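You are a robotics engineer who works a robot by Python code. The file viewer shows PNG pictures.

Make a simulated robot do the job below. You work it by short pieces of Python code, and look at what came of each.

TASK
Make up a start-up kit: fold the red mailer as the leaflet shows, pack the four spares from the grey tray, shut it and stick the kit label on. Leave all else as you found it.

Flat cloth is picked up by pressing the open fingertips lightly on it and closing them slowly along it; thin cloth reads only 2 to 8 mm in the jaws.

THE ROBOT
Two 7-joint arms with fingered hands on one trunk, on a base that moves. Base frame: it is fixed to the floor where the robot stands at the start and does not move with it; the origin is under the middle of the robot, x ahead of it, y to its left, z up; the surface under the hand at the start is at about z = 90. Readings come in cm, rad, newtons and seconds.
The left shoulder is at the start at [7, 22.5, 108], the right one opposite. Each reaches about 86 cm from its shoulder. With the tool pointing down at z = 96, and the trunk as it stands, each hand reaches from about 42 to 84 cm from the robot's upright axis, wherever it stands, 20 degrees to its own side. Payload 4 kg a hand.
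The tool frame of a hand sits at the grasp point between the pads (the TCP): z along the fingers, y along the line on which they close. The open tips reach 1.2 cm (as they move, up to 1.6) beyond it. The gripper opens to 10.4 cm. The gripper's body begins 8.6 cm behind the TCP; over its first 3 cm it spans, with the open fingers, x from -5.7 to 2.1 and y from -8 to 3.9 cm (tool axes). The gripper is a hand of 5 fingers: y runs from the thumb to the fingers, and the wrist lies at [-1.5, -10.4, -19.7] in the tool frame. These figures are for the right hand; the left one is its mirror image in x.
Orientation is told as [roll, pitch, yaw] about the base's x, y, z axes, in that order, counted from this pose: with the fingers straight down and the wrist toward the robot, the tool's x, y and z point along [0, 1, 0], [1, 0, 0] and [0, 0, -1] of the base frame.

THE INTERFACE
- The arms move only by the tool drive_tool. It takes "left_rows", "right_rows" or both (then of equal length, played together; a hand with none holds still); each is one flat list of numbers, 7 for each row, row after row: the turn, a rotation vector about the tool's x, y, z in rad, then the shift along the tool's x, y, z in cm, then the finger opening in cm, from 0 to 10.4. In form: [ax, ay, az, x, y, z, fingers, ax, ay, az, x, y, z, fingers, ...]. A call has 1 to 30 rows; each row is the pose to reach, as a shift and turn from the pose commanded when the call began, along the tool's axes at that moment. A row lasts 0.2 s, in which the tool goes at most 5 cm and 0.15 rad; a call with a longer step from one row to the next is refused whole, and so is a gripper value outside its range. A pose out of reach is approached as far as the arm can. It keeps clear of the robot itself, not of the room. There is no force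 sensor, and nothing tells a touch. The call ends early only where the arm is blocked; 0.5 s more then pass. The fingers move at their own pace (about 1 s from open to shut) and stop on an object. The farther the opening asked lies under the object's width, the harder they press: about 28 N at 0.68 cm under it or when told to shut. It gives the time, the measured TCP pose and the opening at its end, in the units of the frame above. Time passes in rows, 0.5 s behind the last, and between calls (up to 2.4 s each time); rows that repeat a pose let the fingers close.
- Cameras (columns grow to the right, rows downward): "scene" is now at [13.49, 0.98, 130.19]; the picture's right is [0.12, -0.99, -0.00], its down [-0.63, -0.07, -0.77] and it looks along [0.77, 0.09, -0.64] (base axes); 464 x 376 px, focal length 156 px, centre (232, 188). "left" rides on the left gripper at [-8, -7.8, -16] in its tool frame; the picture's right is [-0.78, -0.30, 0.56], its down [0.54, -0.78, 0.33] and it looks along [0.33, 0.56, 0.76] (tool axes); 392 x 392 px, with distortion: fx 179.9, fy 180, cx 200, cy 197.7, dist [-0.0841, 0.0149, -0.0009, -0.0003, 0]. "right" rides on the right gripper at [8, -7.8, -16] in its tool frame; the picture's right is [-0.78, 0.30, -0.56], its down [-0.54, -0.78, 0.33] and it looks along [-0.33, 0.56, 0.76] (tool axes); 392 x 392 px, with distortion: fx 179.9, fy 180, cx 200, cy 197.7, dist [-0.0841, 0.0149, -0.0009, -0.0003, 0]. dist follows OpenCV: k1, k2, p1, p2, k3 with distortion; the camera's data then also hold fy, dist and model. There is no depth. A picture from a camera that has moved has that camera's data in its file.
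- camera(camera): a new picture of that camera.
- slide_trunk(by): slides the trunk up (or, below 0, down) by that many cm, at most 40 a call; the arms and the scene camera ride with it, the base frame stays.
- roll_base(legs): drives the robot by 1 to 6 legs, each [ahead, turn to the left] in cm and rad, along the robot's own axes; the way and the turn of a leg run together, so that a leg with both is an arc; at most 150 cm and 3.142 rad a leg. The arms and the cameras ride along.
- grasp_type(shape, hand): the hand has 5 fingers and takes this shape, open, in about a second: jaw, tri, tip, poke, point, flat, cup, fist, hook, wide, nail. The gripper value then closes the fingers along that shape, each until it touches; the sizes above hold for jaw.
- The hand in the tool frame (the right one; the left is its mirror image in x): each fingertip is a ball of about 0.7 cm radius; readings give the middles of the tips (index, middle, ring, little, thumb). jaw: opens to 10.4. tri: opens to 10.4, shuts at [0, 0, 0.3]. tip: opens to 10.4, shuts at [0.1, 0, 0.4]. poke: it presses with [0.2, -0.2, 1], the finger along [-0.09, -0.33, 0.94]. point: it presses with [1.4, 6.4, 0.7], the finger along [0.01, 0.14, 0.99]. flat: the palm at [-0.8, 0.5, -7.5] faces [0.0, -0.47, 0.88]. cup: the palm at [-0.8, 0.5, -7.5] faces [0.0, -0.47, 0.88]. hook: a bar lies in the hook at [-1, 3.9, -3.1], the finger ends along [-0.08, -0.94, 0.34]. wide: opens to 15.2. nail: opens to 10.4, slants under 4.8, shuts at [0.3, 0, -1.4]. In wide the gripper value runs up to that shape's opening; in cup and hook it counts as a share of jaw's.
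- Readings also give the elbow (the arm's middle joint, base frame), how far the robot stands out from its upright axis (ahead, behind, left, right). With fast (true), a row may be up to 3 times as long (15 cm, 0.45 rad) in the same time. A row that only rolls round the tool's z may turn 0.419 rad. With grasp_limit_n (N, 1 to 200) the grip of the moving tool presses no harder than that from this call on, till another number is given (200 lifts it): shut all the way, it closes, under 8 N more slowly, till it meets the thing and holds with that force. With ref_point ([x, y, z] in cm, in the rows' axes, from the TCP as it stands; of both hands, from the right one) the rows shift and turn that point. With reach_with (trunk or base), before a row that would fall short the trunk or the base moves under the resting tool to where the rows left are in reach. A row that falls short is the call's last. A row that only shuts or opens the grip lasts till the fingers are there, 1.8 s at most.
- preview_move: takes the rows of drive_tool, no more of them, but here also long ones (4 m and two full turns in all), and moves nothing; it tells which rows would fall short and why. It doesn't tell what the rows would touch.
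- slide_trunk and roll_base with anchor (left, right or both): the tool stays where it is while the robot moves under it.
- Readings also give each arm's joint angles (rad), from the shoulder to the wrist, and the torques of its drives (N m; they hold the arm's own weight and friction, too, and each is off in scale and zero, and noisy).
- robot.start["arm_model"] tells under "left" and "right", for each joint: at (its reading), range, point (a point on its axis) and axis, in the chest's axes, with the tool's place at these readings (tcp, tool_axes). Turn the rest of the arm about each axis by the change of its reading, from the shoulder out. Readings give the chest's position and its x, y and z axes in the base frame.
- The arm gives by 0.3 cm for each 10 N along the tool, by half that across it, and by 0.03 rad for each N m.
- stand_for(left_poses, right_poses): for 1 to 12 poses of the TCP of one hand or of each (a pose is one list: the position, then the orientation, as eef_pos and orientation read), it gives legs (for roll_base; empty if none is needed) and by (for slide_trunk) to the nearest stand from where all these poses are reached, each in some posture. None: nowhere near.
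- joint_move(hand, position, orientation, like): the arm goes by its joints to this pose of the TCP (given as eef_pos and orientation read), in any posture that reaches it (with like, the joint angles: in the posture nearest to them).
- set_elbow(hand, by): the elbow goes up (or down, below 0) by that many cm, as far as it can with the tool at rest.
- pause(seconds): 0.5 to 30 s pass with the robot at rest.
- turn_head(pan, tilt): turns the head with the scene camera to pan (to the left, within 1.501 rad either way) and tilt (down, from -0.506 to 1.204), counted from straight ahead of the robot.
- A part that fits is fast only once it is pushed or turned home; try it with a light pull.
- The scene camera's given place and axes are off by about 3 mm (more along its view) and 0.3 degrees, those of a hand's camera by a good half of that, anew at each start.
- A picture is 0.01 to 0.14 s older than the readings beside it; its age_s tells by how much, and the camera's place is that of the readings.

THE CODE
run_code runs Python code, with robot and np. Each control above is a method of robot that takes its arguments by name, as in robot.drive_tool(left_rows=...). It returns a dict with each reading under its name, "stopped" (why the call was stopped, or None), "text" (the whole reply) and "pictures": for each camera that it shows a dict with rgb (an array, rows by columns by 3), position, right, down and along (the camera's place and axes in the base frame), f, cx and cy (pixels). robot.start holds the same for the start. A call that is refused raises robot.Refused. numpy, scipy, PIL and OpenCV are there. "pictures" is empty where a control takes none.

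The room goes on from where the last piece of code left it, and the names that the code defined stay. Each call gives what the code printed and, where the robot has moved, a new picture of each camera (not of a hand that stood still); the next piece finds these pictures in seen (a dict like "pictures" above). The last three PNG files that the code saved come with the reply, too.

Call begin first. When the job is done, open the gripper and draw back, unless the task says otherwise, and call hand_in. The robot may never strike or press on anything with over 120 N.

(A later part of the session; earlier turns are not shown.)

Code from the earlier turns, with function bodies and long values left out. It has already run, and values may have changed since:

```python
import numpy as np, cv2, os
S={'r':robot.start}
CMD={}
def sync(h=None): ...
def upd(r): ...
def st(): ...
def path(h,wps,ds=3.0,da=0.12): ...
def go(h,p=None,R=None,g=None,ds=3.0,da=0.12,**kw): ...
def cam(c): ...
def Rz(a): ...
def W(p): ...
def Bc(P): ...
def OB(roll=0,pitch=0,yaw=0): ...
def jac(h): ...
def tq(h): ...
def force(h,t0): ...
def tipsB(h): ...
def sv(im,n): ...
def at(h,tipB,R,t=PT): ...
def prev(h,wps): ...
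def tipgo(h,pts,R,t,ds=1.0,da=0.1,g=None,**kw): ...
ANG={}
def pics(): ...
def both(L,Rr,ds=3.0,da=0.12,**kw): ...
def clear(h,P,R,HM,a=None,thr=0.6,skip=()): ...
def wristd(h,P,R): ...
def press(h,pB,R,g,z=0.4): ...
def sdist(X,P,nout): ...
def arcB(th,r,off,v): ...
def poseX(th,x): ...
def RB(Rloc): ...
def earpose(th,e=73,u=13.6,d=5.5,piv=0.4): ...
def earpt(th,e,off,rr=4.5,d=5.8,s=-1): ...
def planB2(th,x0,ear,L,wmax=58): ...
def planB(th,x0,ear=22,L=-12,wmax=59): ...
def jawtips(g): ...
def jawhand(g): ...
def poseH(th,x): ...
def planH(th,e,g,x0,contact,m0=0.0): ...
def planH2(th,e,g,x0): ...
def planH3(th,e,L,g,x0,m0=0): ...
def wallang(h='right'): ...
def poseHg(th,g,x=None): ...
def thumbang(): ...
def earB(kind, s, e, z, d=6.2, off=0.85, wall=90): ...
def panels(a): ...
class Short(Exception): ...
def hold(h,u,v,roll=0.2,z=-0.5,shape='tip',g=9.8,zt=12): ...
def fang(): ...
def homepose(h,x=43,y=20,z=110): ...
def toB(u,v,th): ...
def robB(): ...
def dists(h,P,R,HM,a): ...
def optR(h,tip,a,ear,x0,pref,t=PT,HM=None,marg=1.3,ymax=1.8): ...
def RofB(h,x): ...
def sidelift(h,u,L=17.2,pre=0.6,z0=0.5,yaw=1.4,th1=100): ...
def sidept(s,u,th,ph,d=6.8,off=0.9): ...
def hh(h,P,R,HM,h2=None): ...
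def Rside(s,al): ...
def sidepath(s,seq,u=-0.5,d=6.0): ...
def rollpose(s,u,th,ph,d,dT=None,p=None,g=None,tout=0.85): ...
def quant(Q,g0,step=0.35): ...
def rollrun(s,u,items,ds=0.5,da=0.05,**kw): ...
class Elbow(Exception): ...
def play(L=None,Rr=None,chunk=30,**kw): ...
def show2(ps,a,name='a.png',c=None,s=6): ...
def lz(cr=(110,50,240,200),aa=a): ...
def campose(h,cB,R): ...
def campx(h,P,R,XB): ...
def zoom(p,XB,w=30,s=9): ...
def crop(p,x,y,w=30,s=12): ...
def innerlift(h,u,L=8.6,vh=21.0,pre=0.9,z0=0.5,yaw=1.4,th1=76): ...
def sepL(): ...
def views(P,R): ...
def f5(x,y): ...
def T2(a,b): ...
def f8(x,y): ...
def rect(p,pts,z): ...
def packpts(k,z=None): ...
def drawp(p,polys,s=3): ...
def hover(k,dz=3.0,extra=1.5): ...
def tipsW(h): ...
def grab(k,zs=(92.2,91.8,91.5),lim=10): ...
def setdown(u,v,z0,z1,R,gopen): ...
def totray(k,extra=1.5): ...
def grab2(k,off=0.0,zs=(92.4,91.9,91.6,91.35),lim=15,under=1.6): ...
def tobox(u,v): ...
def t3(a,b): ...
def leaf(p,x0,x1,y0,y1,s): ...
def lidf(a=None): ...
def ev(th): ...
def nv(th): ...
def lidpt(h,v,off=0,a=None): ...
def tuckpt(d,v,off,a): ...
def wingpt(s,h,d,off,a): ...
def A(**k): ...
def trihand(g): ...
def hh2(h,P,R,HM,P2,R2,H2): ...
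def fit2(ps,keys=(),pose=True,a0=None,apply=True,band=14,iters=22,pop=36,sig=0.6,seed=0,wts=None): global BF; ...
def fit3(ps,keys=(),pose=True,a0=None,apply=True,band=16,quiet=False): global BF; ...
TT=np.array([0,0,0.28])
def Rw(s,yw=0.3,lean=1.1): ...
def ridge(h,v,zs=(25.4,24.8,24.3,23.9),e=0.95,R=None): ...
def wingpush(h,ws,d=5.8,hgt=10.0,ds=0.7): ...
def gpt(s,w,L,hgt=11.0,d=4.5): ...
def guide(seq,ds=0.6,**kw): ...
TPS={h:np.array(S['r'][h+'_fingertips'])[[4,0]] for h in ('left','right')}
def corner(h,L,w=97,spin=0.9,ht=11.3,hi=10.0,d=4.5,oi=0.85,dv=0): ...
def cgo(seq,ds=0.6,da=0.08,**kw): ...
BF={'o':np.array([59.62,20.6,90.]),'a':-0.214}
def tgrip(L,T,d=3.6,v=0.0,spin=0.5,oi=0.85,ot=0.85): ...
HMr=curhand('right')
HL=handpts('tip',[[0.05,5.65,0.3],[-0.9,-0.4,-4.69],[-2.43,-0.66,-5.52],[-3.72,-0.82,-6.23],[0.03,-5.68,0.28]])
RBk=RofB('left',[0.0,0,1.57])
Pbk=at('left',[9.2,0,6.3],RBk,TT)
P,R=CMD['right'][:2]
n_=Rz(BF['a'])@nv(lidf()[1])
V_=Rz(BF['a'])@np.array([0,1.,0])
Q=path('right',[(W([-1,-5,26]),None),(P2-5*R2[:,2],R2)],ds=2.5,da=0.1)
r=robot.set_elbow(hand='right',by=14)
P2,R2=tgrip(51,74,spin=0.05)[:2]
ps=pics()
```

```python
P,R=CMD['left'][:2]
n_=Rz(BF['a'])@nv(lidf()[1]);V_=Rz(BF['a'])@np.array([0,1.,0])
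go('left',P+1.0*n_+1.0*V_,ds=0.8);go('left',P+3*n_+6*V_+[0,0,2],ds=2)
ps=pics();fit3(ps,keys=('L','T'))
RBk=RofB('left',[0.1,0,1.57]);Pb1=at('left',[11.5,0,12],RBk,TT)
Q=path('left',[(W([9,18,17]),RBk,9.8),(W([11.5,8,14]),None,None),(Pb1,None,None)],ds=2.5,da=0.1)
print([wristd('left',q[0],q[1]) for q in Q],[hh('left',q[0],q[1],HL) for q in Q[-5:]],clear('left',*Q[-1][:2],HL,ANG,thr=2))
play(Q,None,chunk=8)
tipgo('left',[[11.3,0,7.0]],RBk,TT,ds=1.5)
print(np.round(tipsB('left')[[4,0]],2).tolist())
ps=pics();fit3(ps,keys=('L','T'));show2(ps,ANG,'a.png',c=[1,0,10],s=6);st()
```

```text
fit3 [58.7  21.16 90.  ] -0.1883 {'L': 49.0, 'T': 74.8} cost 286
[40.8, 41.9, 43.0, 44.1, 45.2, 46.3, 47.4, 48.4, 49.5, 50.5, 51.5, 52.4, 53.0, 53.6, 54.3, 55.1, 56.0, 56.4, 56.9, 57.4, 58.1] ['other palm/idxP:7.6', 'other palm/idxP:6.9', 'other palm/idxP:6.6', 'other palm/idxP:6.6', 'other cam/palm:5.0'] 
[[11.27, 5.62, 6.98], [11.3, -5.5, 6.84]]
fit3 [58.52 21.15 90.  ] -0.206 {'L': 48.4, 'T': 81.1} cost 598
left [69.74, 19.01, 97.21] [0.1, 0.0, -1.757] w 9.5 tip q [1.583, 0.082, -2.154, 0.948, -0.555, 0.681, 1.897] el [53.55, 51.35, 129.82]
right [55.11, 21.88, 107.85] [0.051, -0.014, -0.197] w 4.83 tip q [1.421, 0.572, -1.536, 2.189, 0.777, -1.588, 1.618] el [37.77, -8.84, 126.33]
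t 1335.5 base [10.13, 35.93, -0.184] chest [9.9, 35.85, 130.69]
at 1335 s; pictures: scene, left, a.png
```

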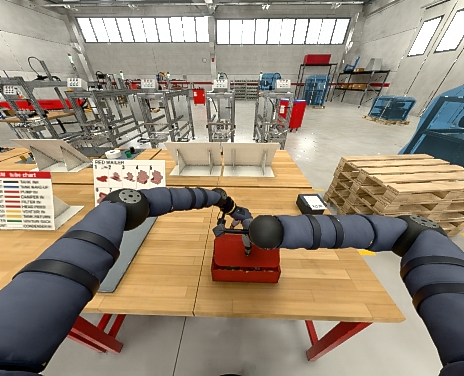

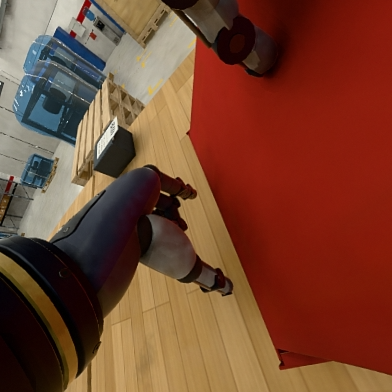

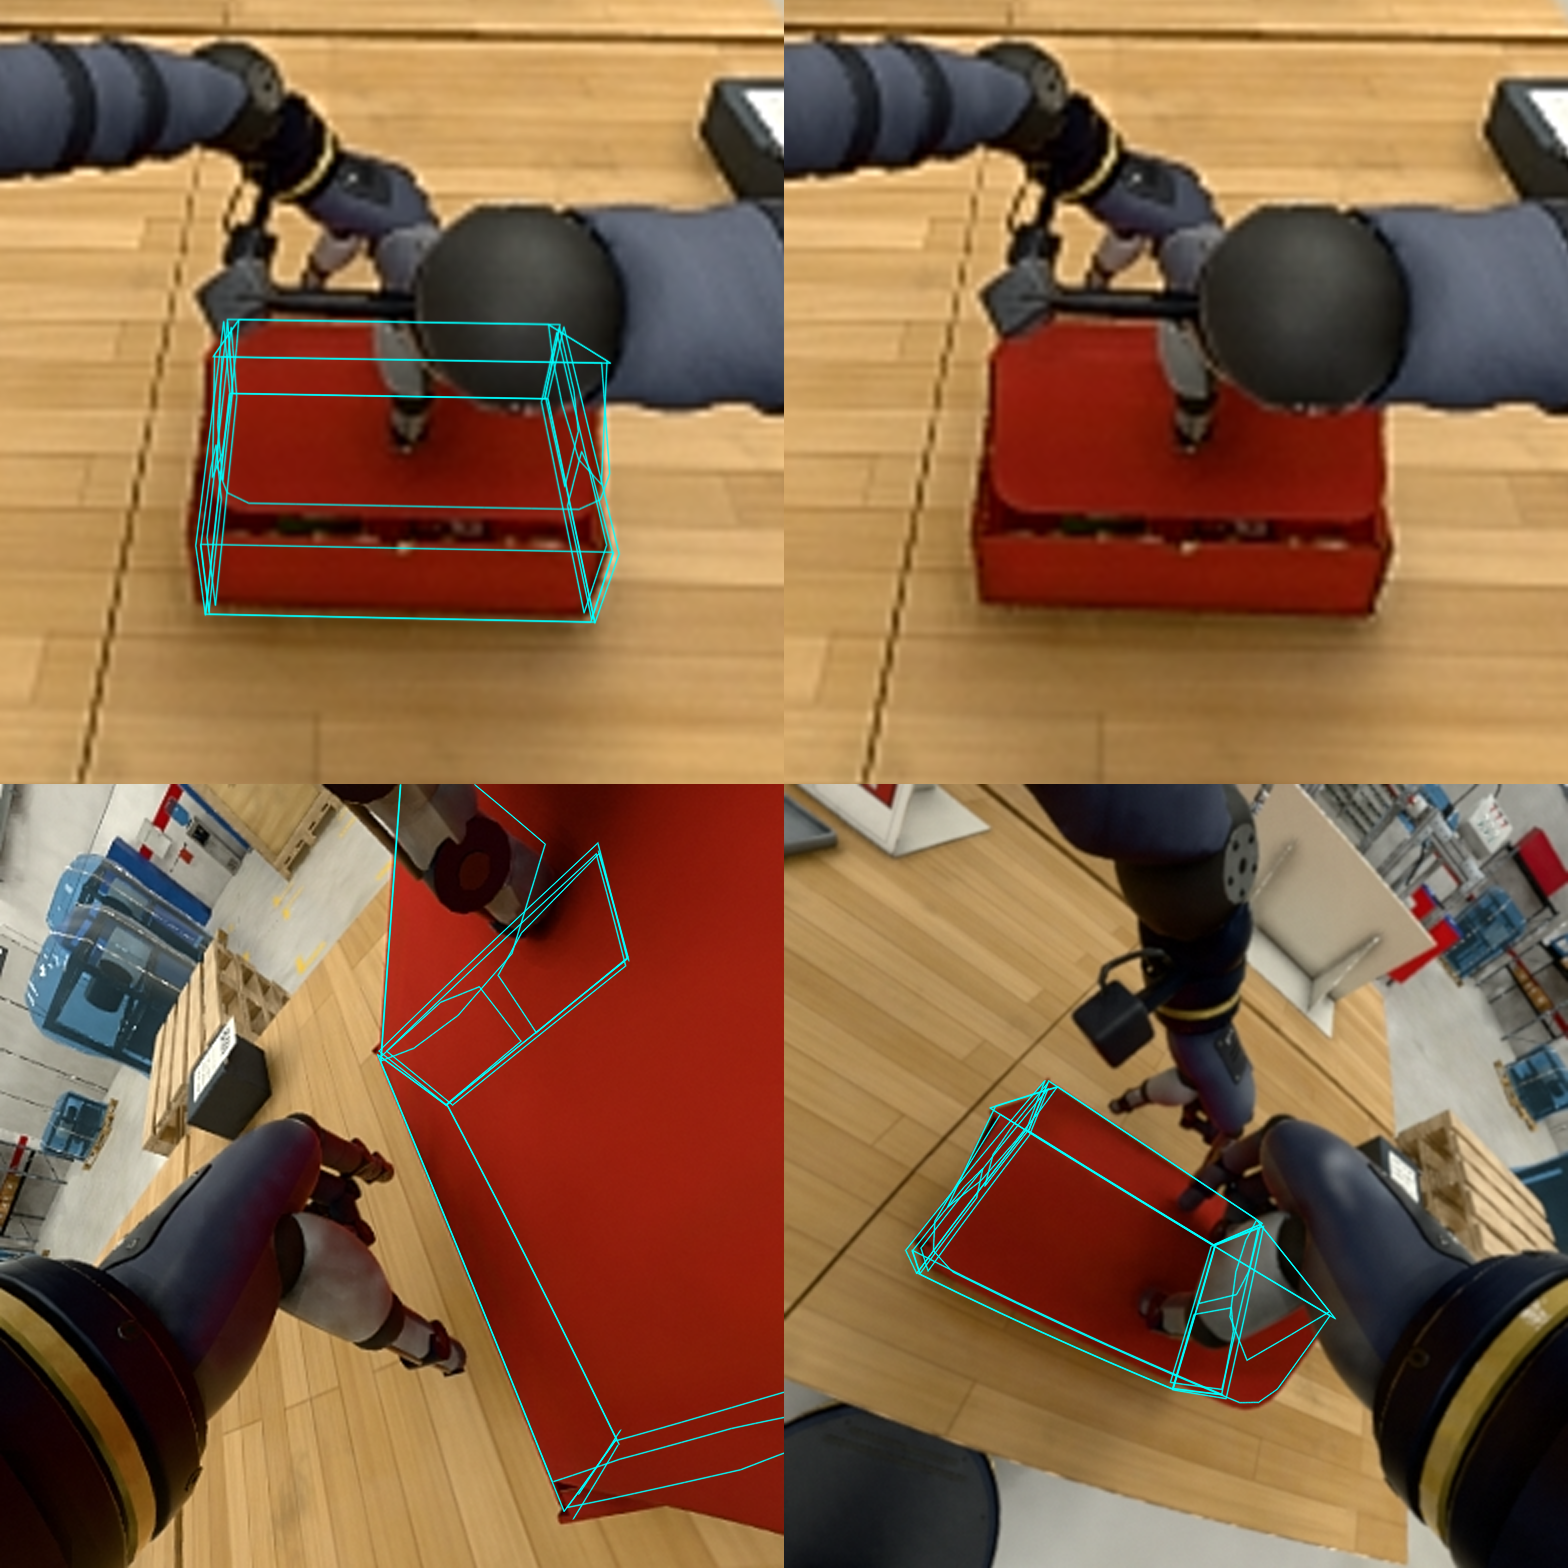

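```python
RBk=RofB('left',[0.1,0,1.57])
tipgo('left',[[9.5,0,7.0]],RBk,TT,ds=0.6)
print(np.round(tipsB('left')[[4,0]],2).tolist(),np.round(tipsB('right')[[4,0]],2).tolist(),np.round(lidpt(12.3,0,0.85),2))
def tgo(seq,ds=0.5,**kw):
    play(None,path('right',[tgrip(*q,spin=0.05,oi=0.7,ot=0.8)[:2] for q in seq],ds,0.06),**kw)
    print(np.round(tipsB('right')[[4,0]],2).tolist(),S['r']['right_elbow'][2],S['r']['right_joint angles'])
tgo([(50,82),(51,92),(52,100),(53,106)])
ps=pics();ANG.update(T=104,L=53);fit3(ps,keys=('L','T'));show2(ps,ANG,'a.png',c=[1,0,10],s=8)
print(np.round(tuckpt(7.5,0,0,ANG),2))
```

```text
[[9.59, 5.76, 7.03], [9.61, -5.36, 6.9]] [[-6.78, 0.01, 17.46], [-0.39, 0.06, 17.49]] [-0.13  0.   17.67]
[[-6.09, 0.16, 15.3], [0.39, 0.17, 15.91]] 124.4 [1.384, 0.571, -1.59, 2.208, 0.613, -1.583, 1.663]
fit3 [58.54 21.16 90.  ] -0.1995 {'L': 53.4, 'T': 101.7} cost 382
[-7.11  0.   11.37]
at 1339 s; pictures: scene, right, left, a.png
```

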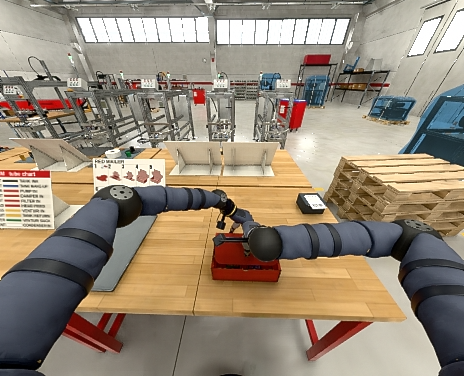

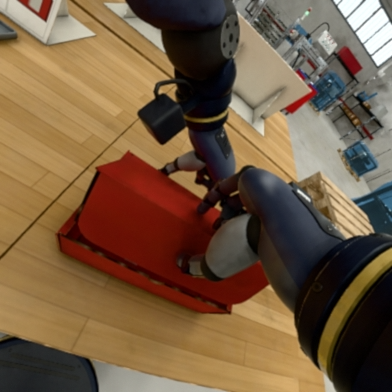

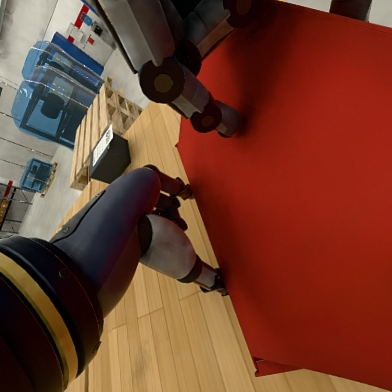

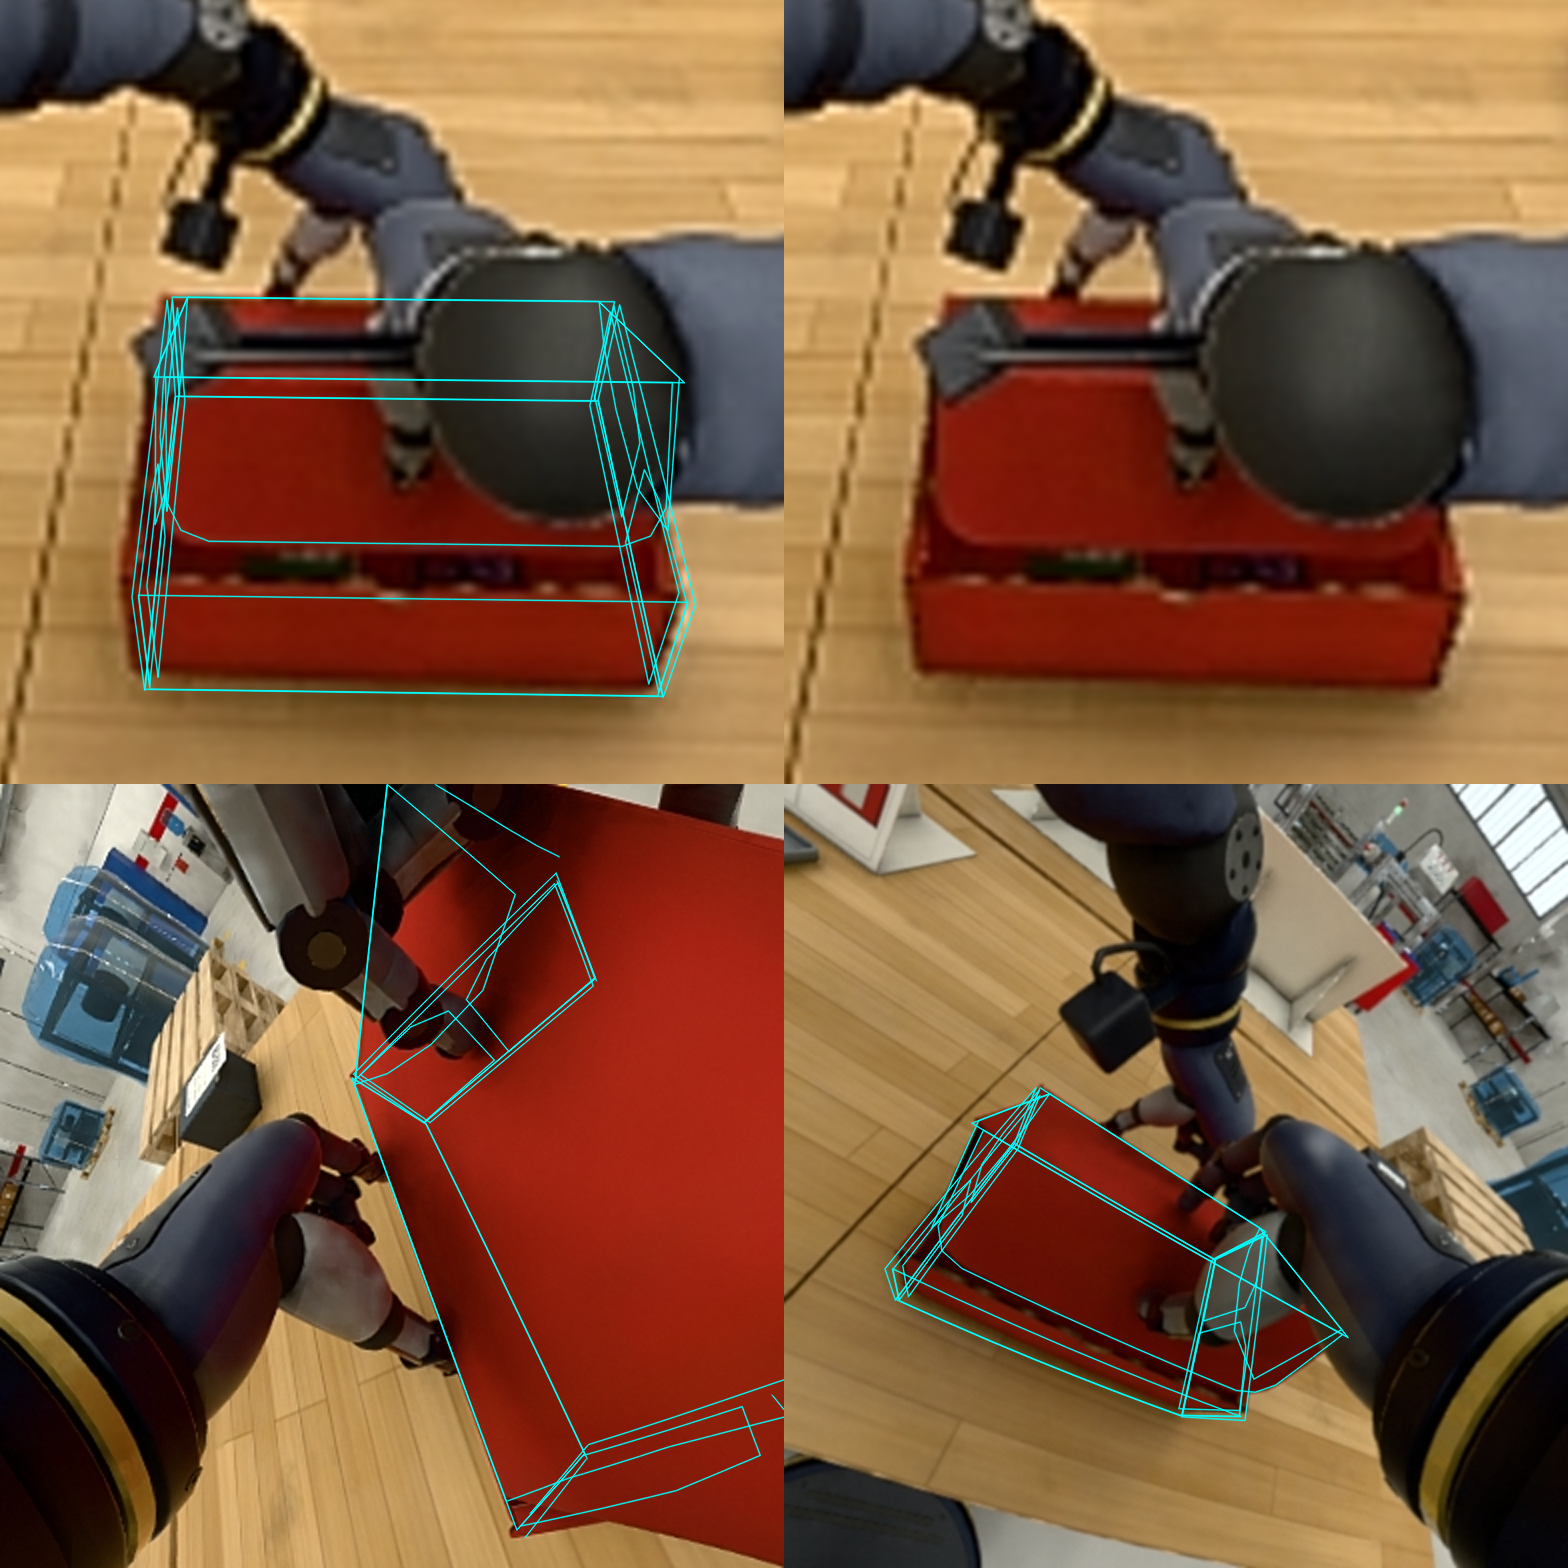

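```python
tr0=tq('right')
tgo([(55,110),(60,110),(64,110),(69,109)])
print(np.round(force('right',tr0),1))
ps=pics();ANG.update(T=104,L=69);fit3(ps,keys=('L',),apply=False);show2(ps,ANG,'a.png',c=[1,0,8],s=8)
sv(crop(ps[2],150,270,100,5),'b.png')
```

```text
[[-6.97, 0.18, 11.15], [-0.89, 0.16, 13.54]] 121.51 [1.271, 0.546, -1.812, 2.292, 0.101, -1.674, 1.827]
[ 3.8  1.5 -0.7]
fit3 [58.68 21.09 90.  ] -0.1944 {'L': 67.7} cost 461
at 1341 s; pictures: scene, right, a.png, b.png
```

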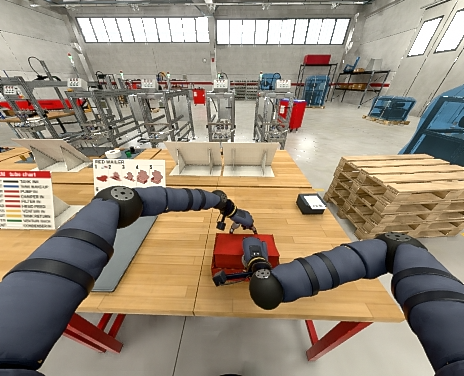

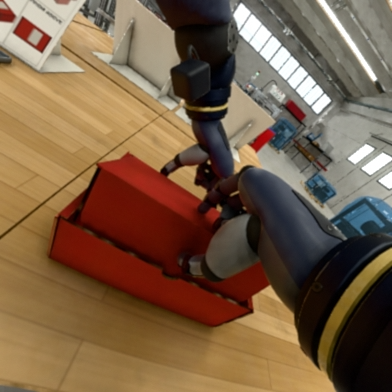

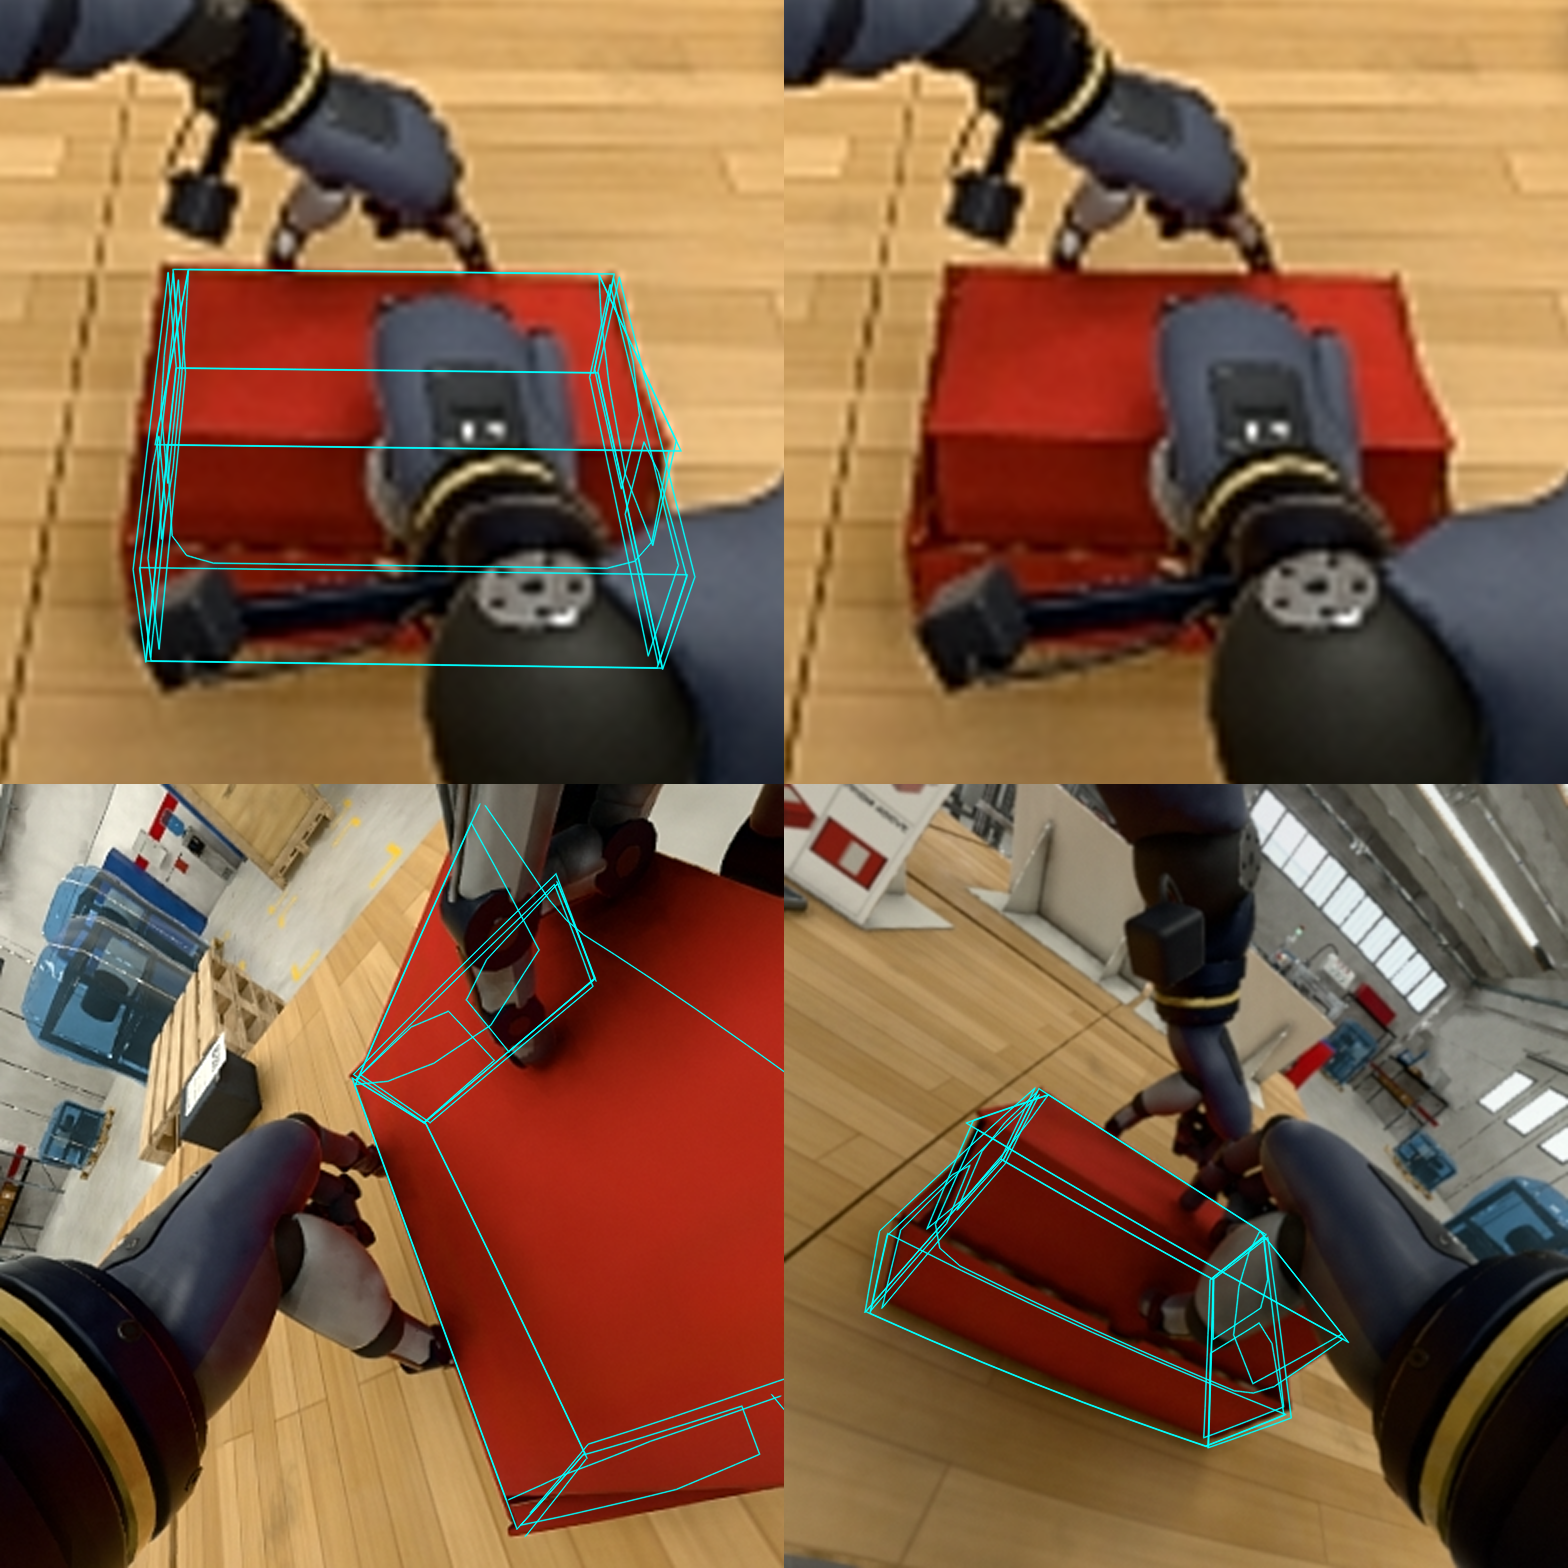

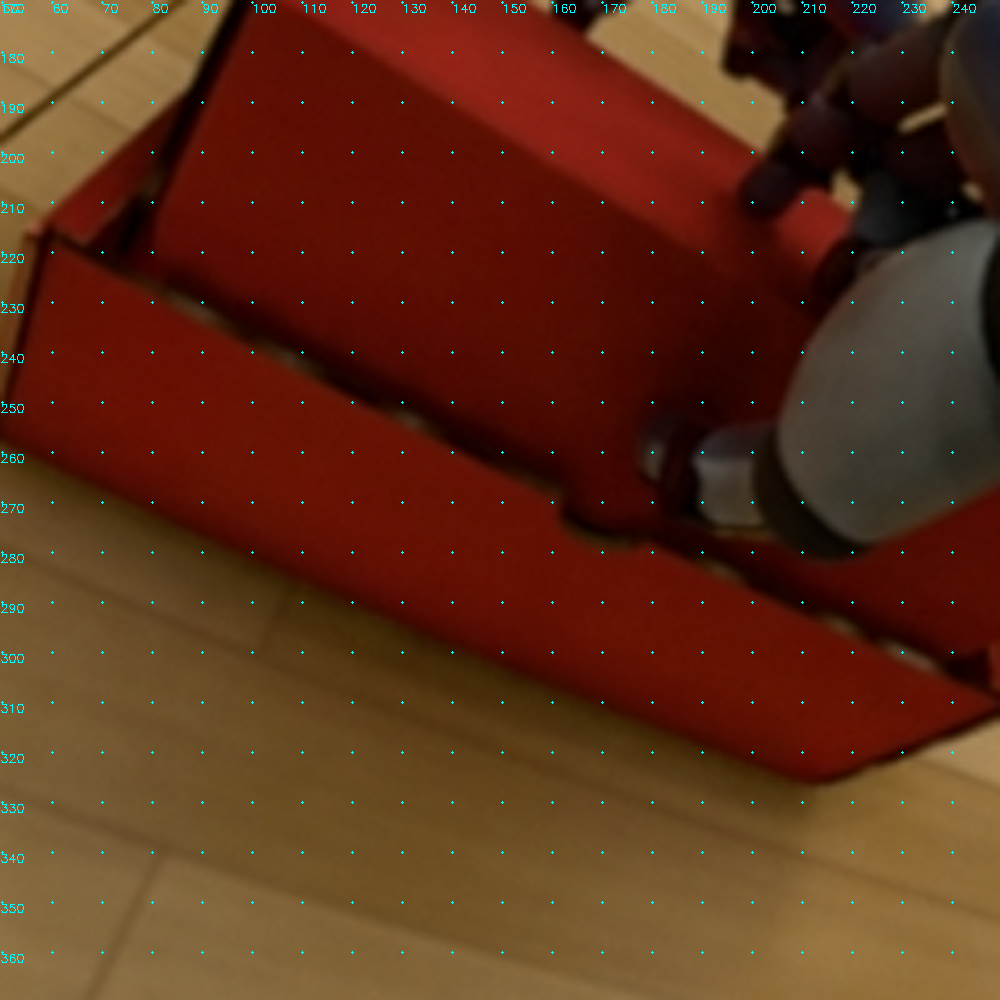

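```python
tgo([(73,104)])
ITr=TPS['right'][1];Rd=OB(0.05,0.05,0)
tipgo('right',[lidpt(11.3,0,0.75,A(L=73))],Rd,ITr,ds=0.7,da=0.08)
tr0=tq('right')
for L in (78,83,87,90):
    tipgo('right',[lidpt(11.5,0,0.9,A(L=L))],Rd,ITr,ds=0.5);F=force('right',tr0);print(L,np.round(tipsB('right')[[4,0]],2).tolist(),np.round(F,1))
    if F[2]>14: break
ps=pics();ANG.update(T=90,L=89);fit3(ps,keys=('L',),apply=False);show2(ps,ANG,'a.png',c=[1,0,8],s=8)
```

```text
[[-7.28, 0.07, 10.34], [-1.41, 0.04, 13.21]] 120.24 [1.232, 0.534, -1.873, 2.299, -0.044, -1.714, 1.859]
78 [[-8.83, 0.24, 12.8], [-2.52, 0.14, 12.38]] [1.9 0.8 1. ]
83 [[-9.2, 0.1, 11.98], [-2.98, 0.05, 11.48]] [-0.2  0.1  1.7]
87 [[-9.29, 0.17, 10.99], [-2.94, 0.18, 10.71]] [-0.1 -1.2  2.2]
90 [[-9.47, 0.12, 10.53], [-3.13, 0.14, 10.25]] [0.3 1.1 1.8]
fit3 [58.61 21.1  90.  ] -0.1958 {'L': 87.6} cost 463
at 1347 s; pictures: scene, right, a.png
```

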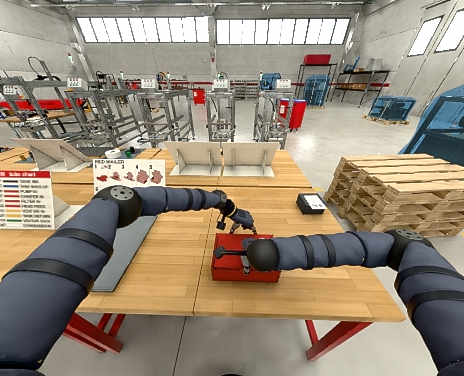

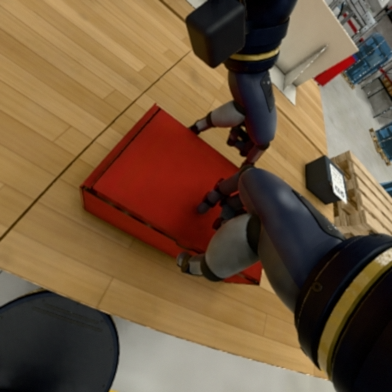

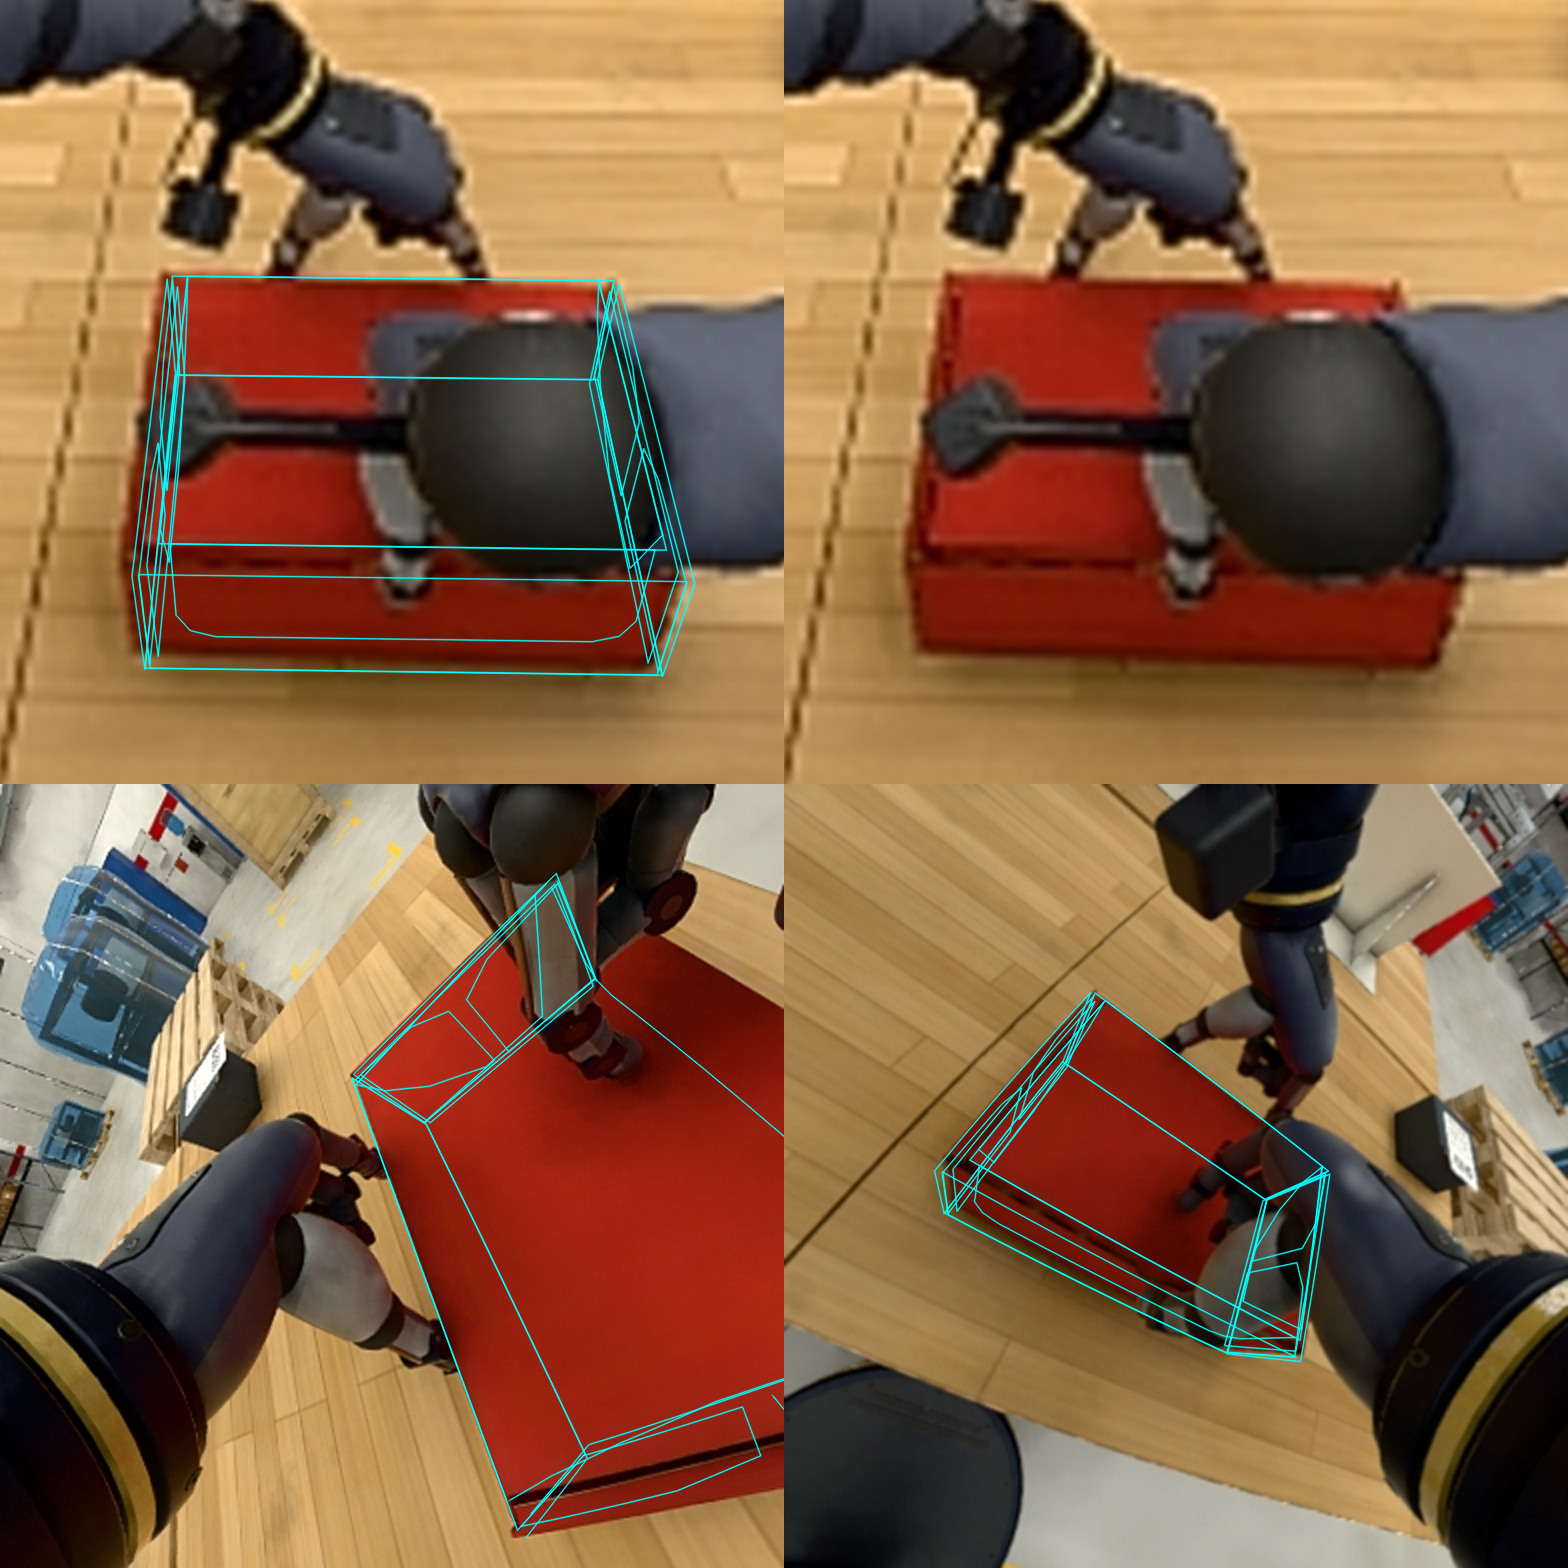

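```python
for z in (9.6,9.3,9.0,8.7,8.4):
    tipgo('right',[[-3.3,0,z]],Rd,ITr,ds=0.4);F=force('right',tr0);print(z,np.round(tipsB('right')[[4,0]],2).tolist(),np.round(F,1))
    if F[2]>10: break
upd(robot.pause(seconds=10))
print(np.round(tipsB('right')[0],2),np.round(force('right',tr0),1))
ps=pics();ANG.update(T=88,L=92);show2(ps,None,'a.png',c=[1,0,8],s=8)
```

```text
9.6 [[-9.51, 0.27, 10.18], [-3.17, 0.3, 9.9]] [0.7 0.  1.4]
9.3 [[-9.5, 0.2, 9.8], [-2.94, 0.14, 9.33]] [-0.6 -0.2  1.5]
9.0 [[-9.42, 0.28, 9.61], [-3.07, 0.24, 9.22]] [ 0.2 -0.2  1. ]
8.7 [[-9.42, 0.23, 9.45], [-3.07, 0.18, 9.11]] [0.6 0.2 5. ]
right err [0.38 0.13 0.58] 0.014
8.4 [[-9.24, 0.28, 9.33], [-2.94, 0.15, 9.01]] [-0.2 -1.  12.1]
[-3.13  0.21  9.08] [-0.8  0.  10.3]
at 1360 s; pictures: scene, right, a.png
```

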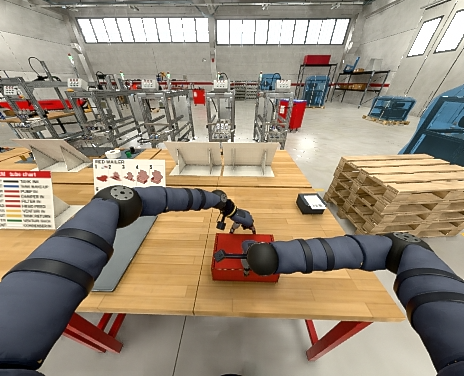

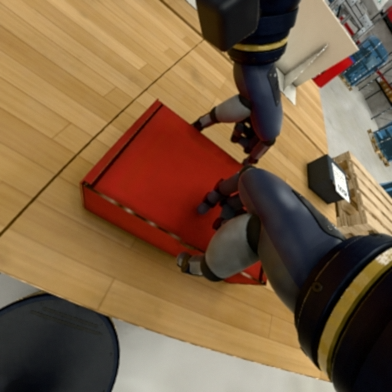

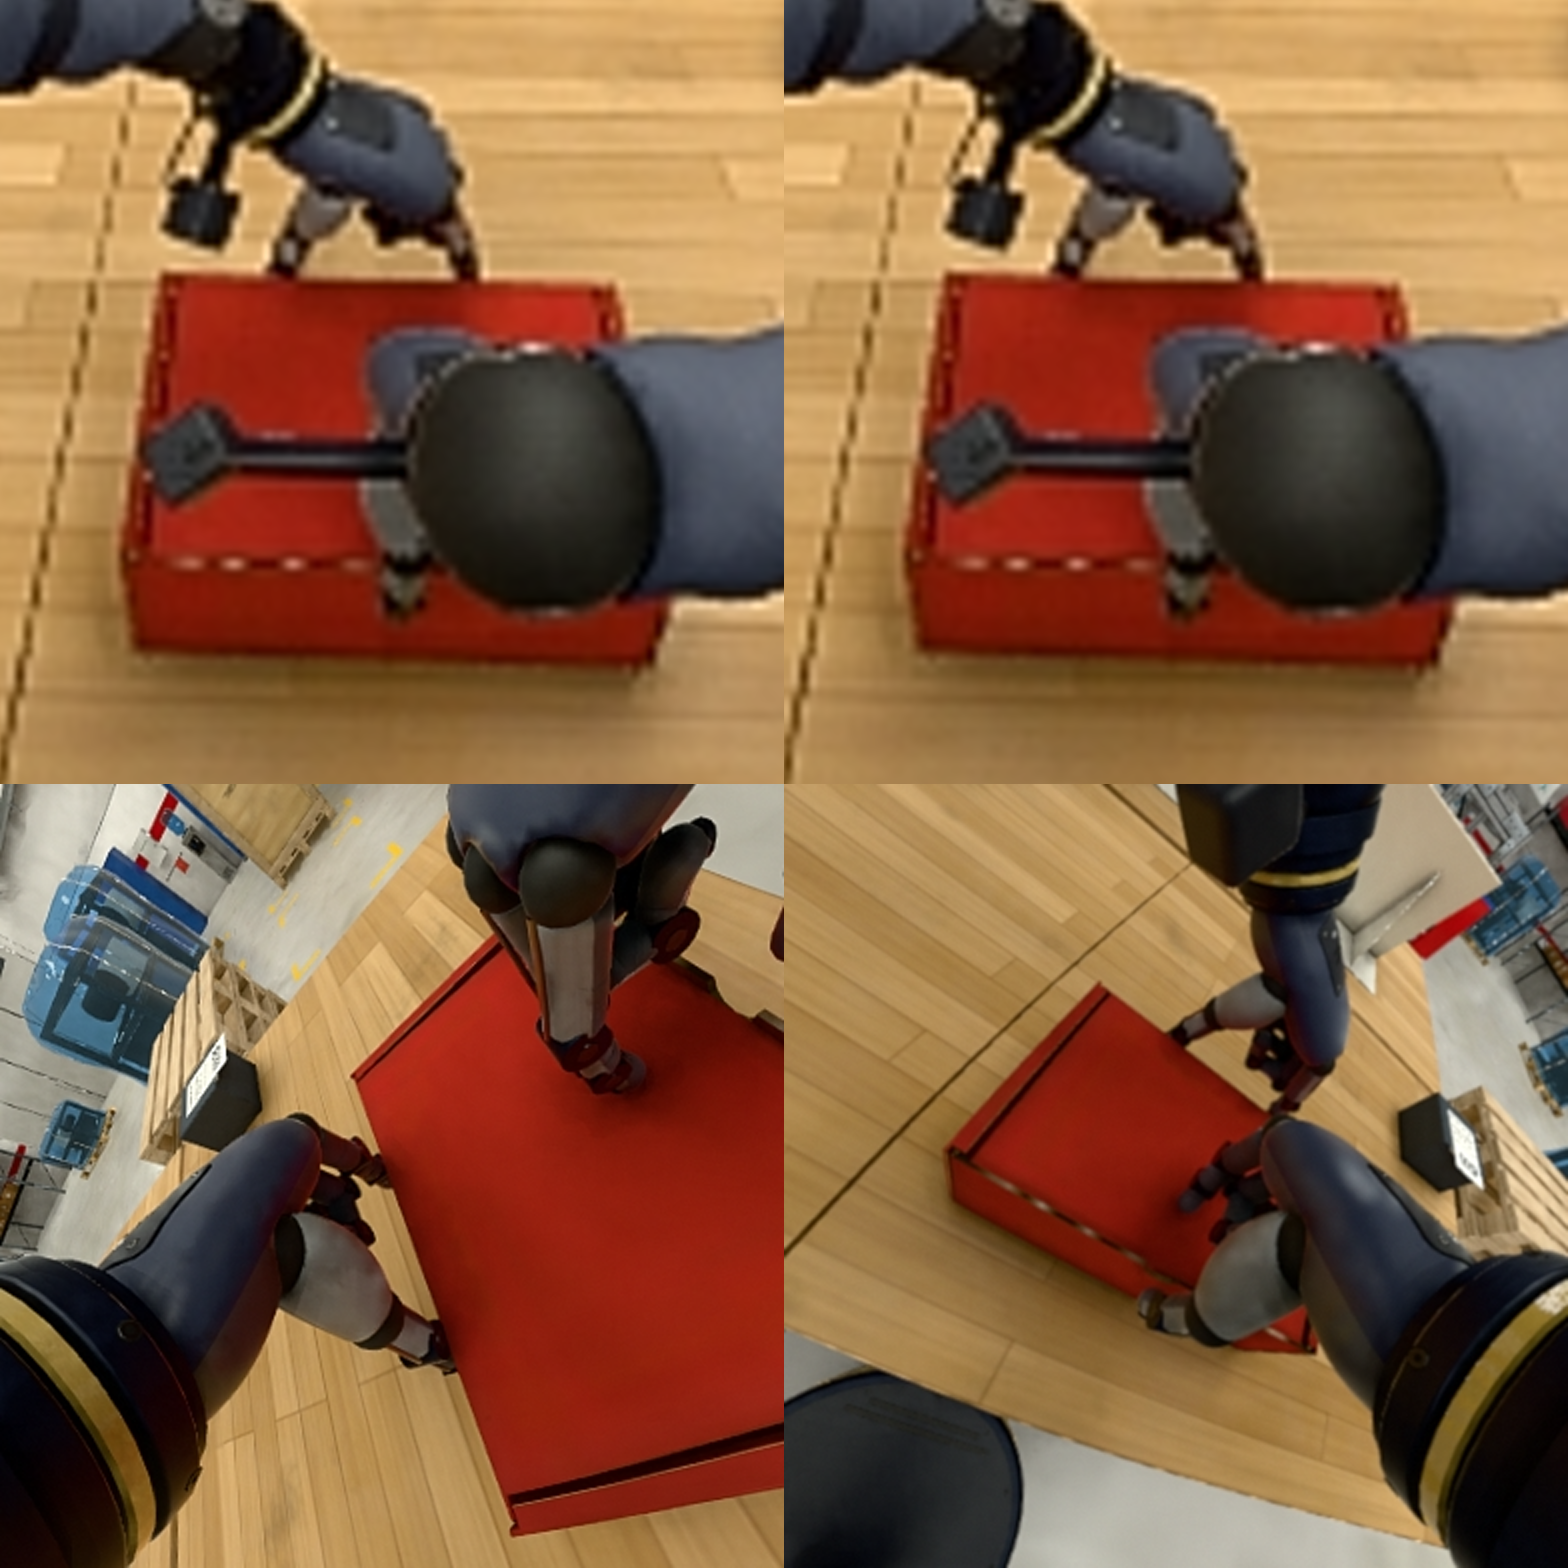

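```python
tipgo('right',[[-3.3,0,10.5]],Rd,ITr,ds=0.3);tipgo('right',[[-3.3,0,14]],Rd,ITr,ds=1.2)
pA=cam('left')
upd(robot.pause(seconds=10));pB=cam('left')
sv(np.hstack([cv2.resize(p['rgb'],None,fx=2,fy=2) for p in (pA,pB)]),'b.png')
tipgo('left',[[11.5,0,7.5],[11.5,3,16]],RBk,TT,ds=1.5)
RLv=campose('left',np.array([-22,22,16.]),OB(0,0,0))[1] if False else None
both([(W([4,22,20]),RofB('left',[0.1,-0.3,1.2]),9.0)],[(W([-2,-6,22]),OB(0.2,-0.1,0.4),None),(W([2,-22,20]),RofB('right',[0.1,-0.3,1.2]),None)],chunk=8)
ps=pics();ANG.update(T=88,L=90);fit3(ps,keys=('L',));show2(ps,ANG,'a.png',c=[1,0,8],s=8);st()
```

```text
fit3 [59.03 21.23 90.  ] -0.2125 {'L': 90.0} cost 397
left [66.96, 41.99, 110.09] [0.1, -0.295, -1.396] w 9.23 tip q [1.943, 0.984, -2.206, 1.799, -0.623, 0.431, 2.025] el [44.18, 79.32, 136.68]
right [56.02, -0.85, 110.18] [-0.1, -0.305, 1.0] w 4.81 tip q [1.26, 1.307, -1.34, 1.772, 2.203, -0.812, -1.061] el [16.65, -20.35, 127.5]
t 1378.6 base [10.13, 35.93, -0.184] chest [9.95, 36.01, 130.43]
at 1379 s; pictures: scene, right, left, b.png, a.png
```

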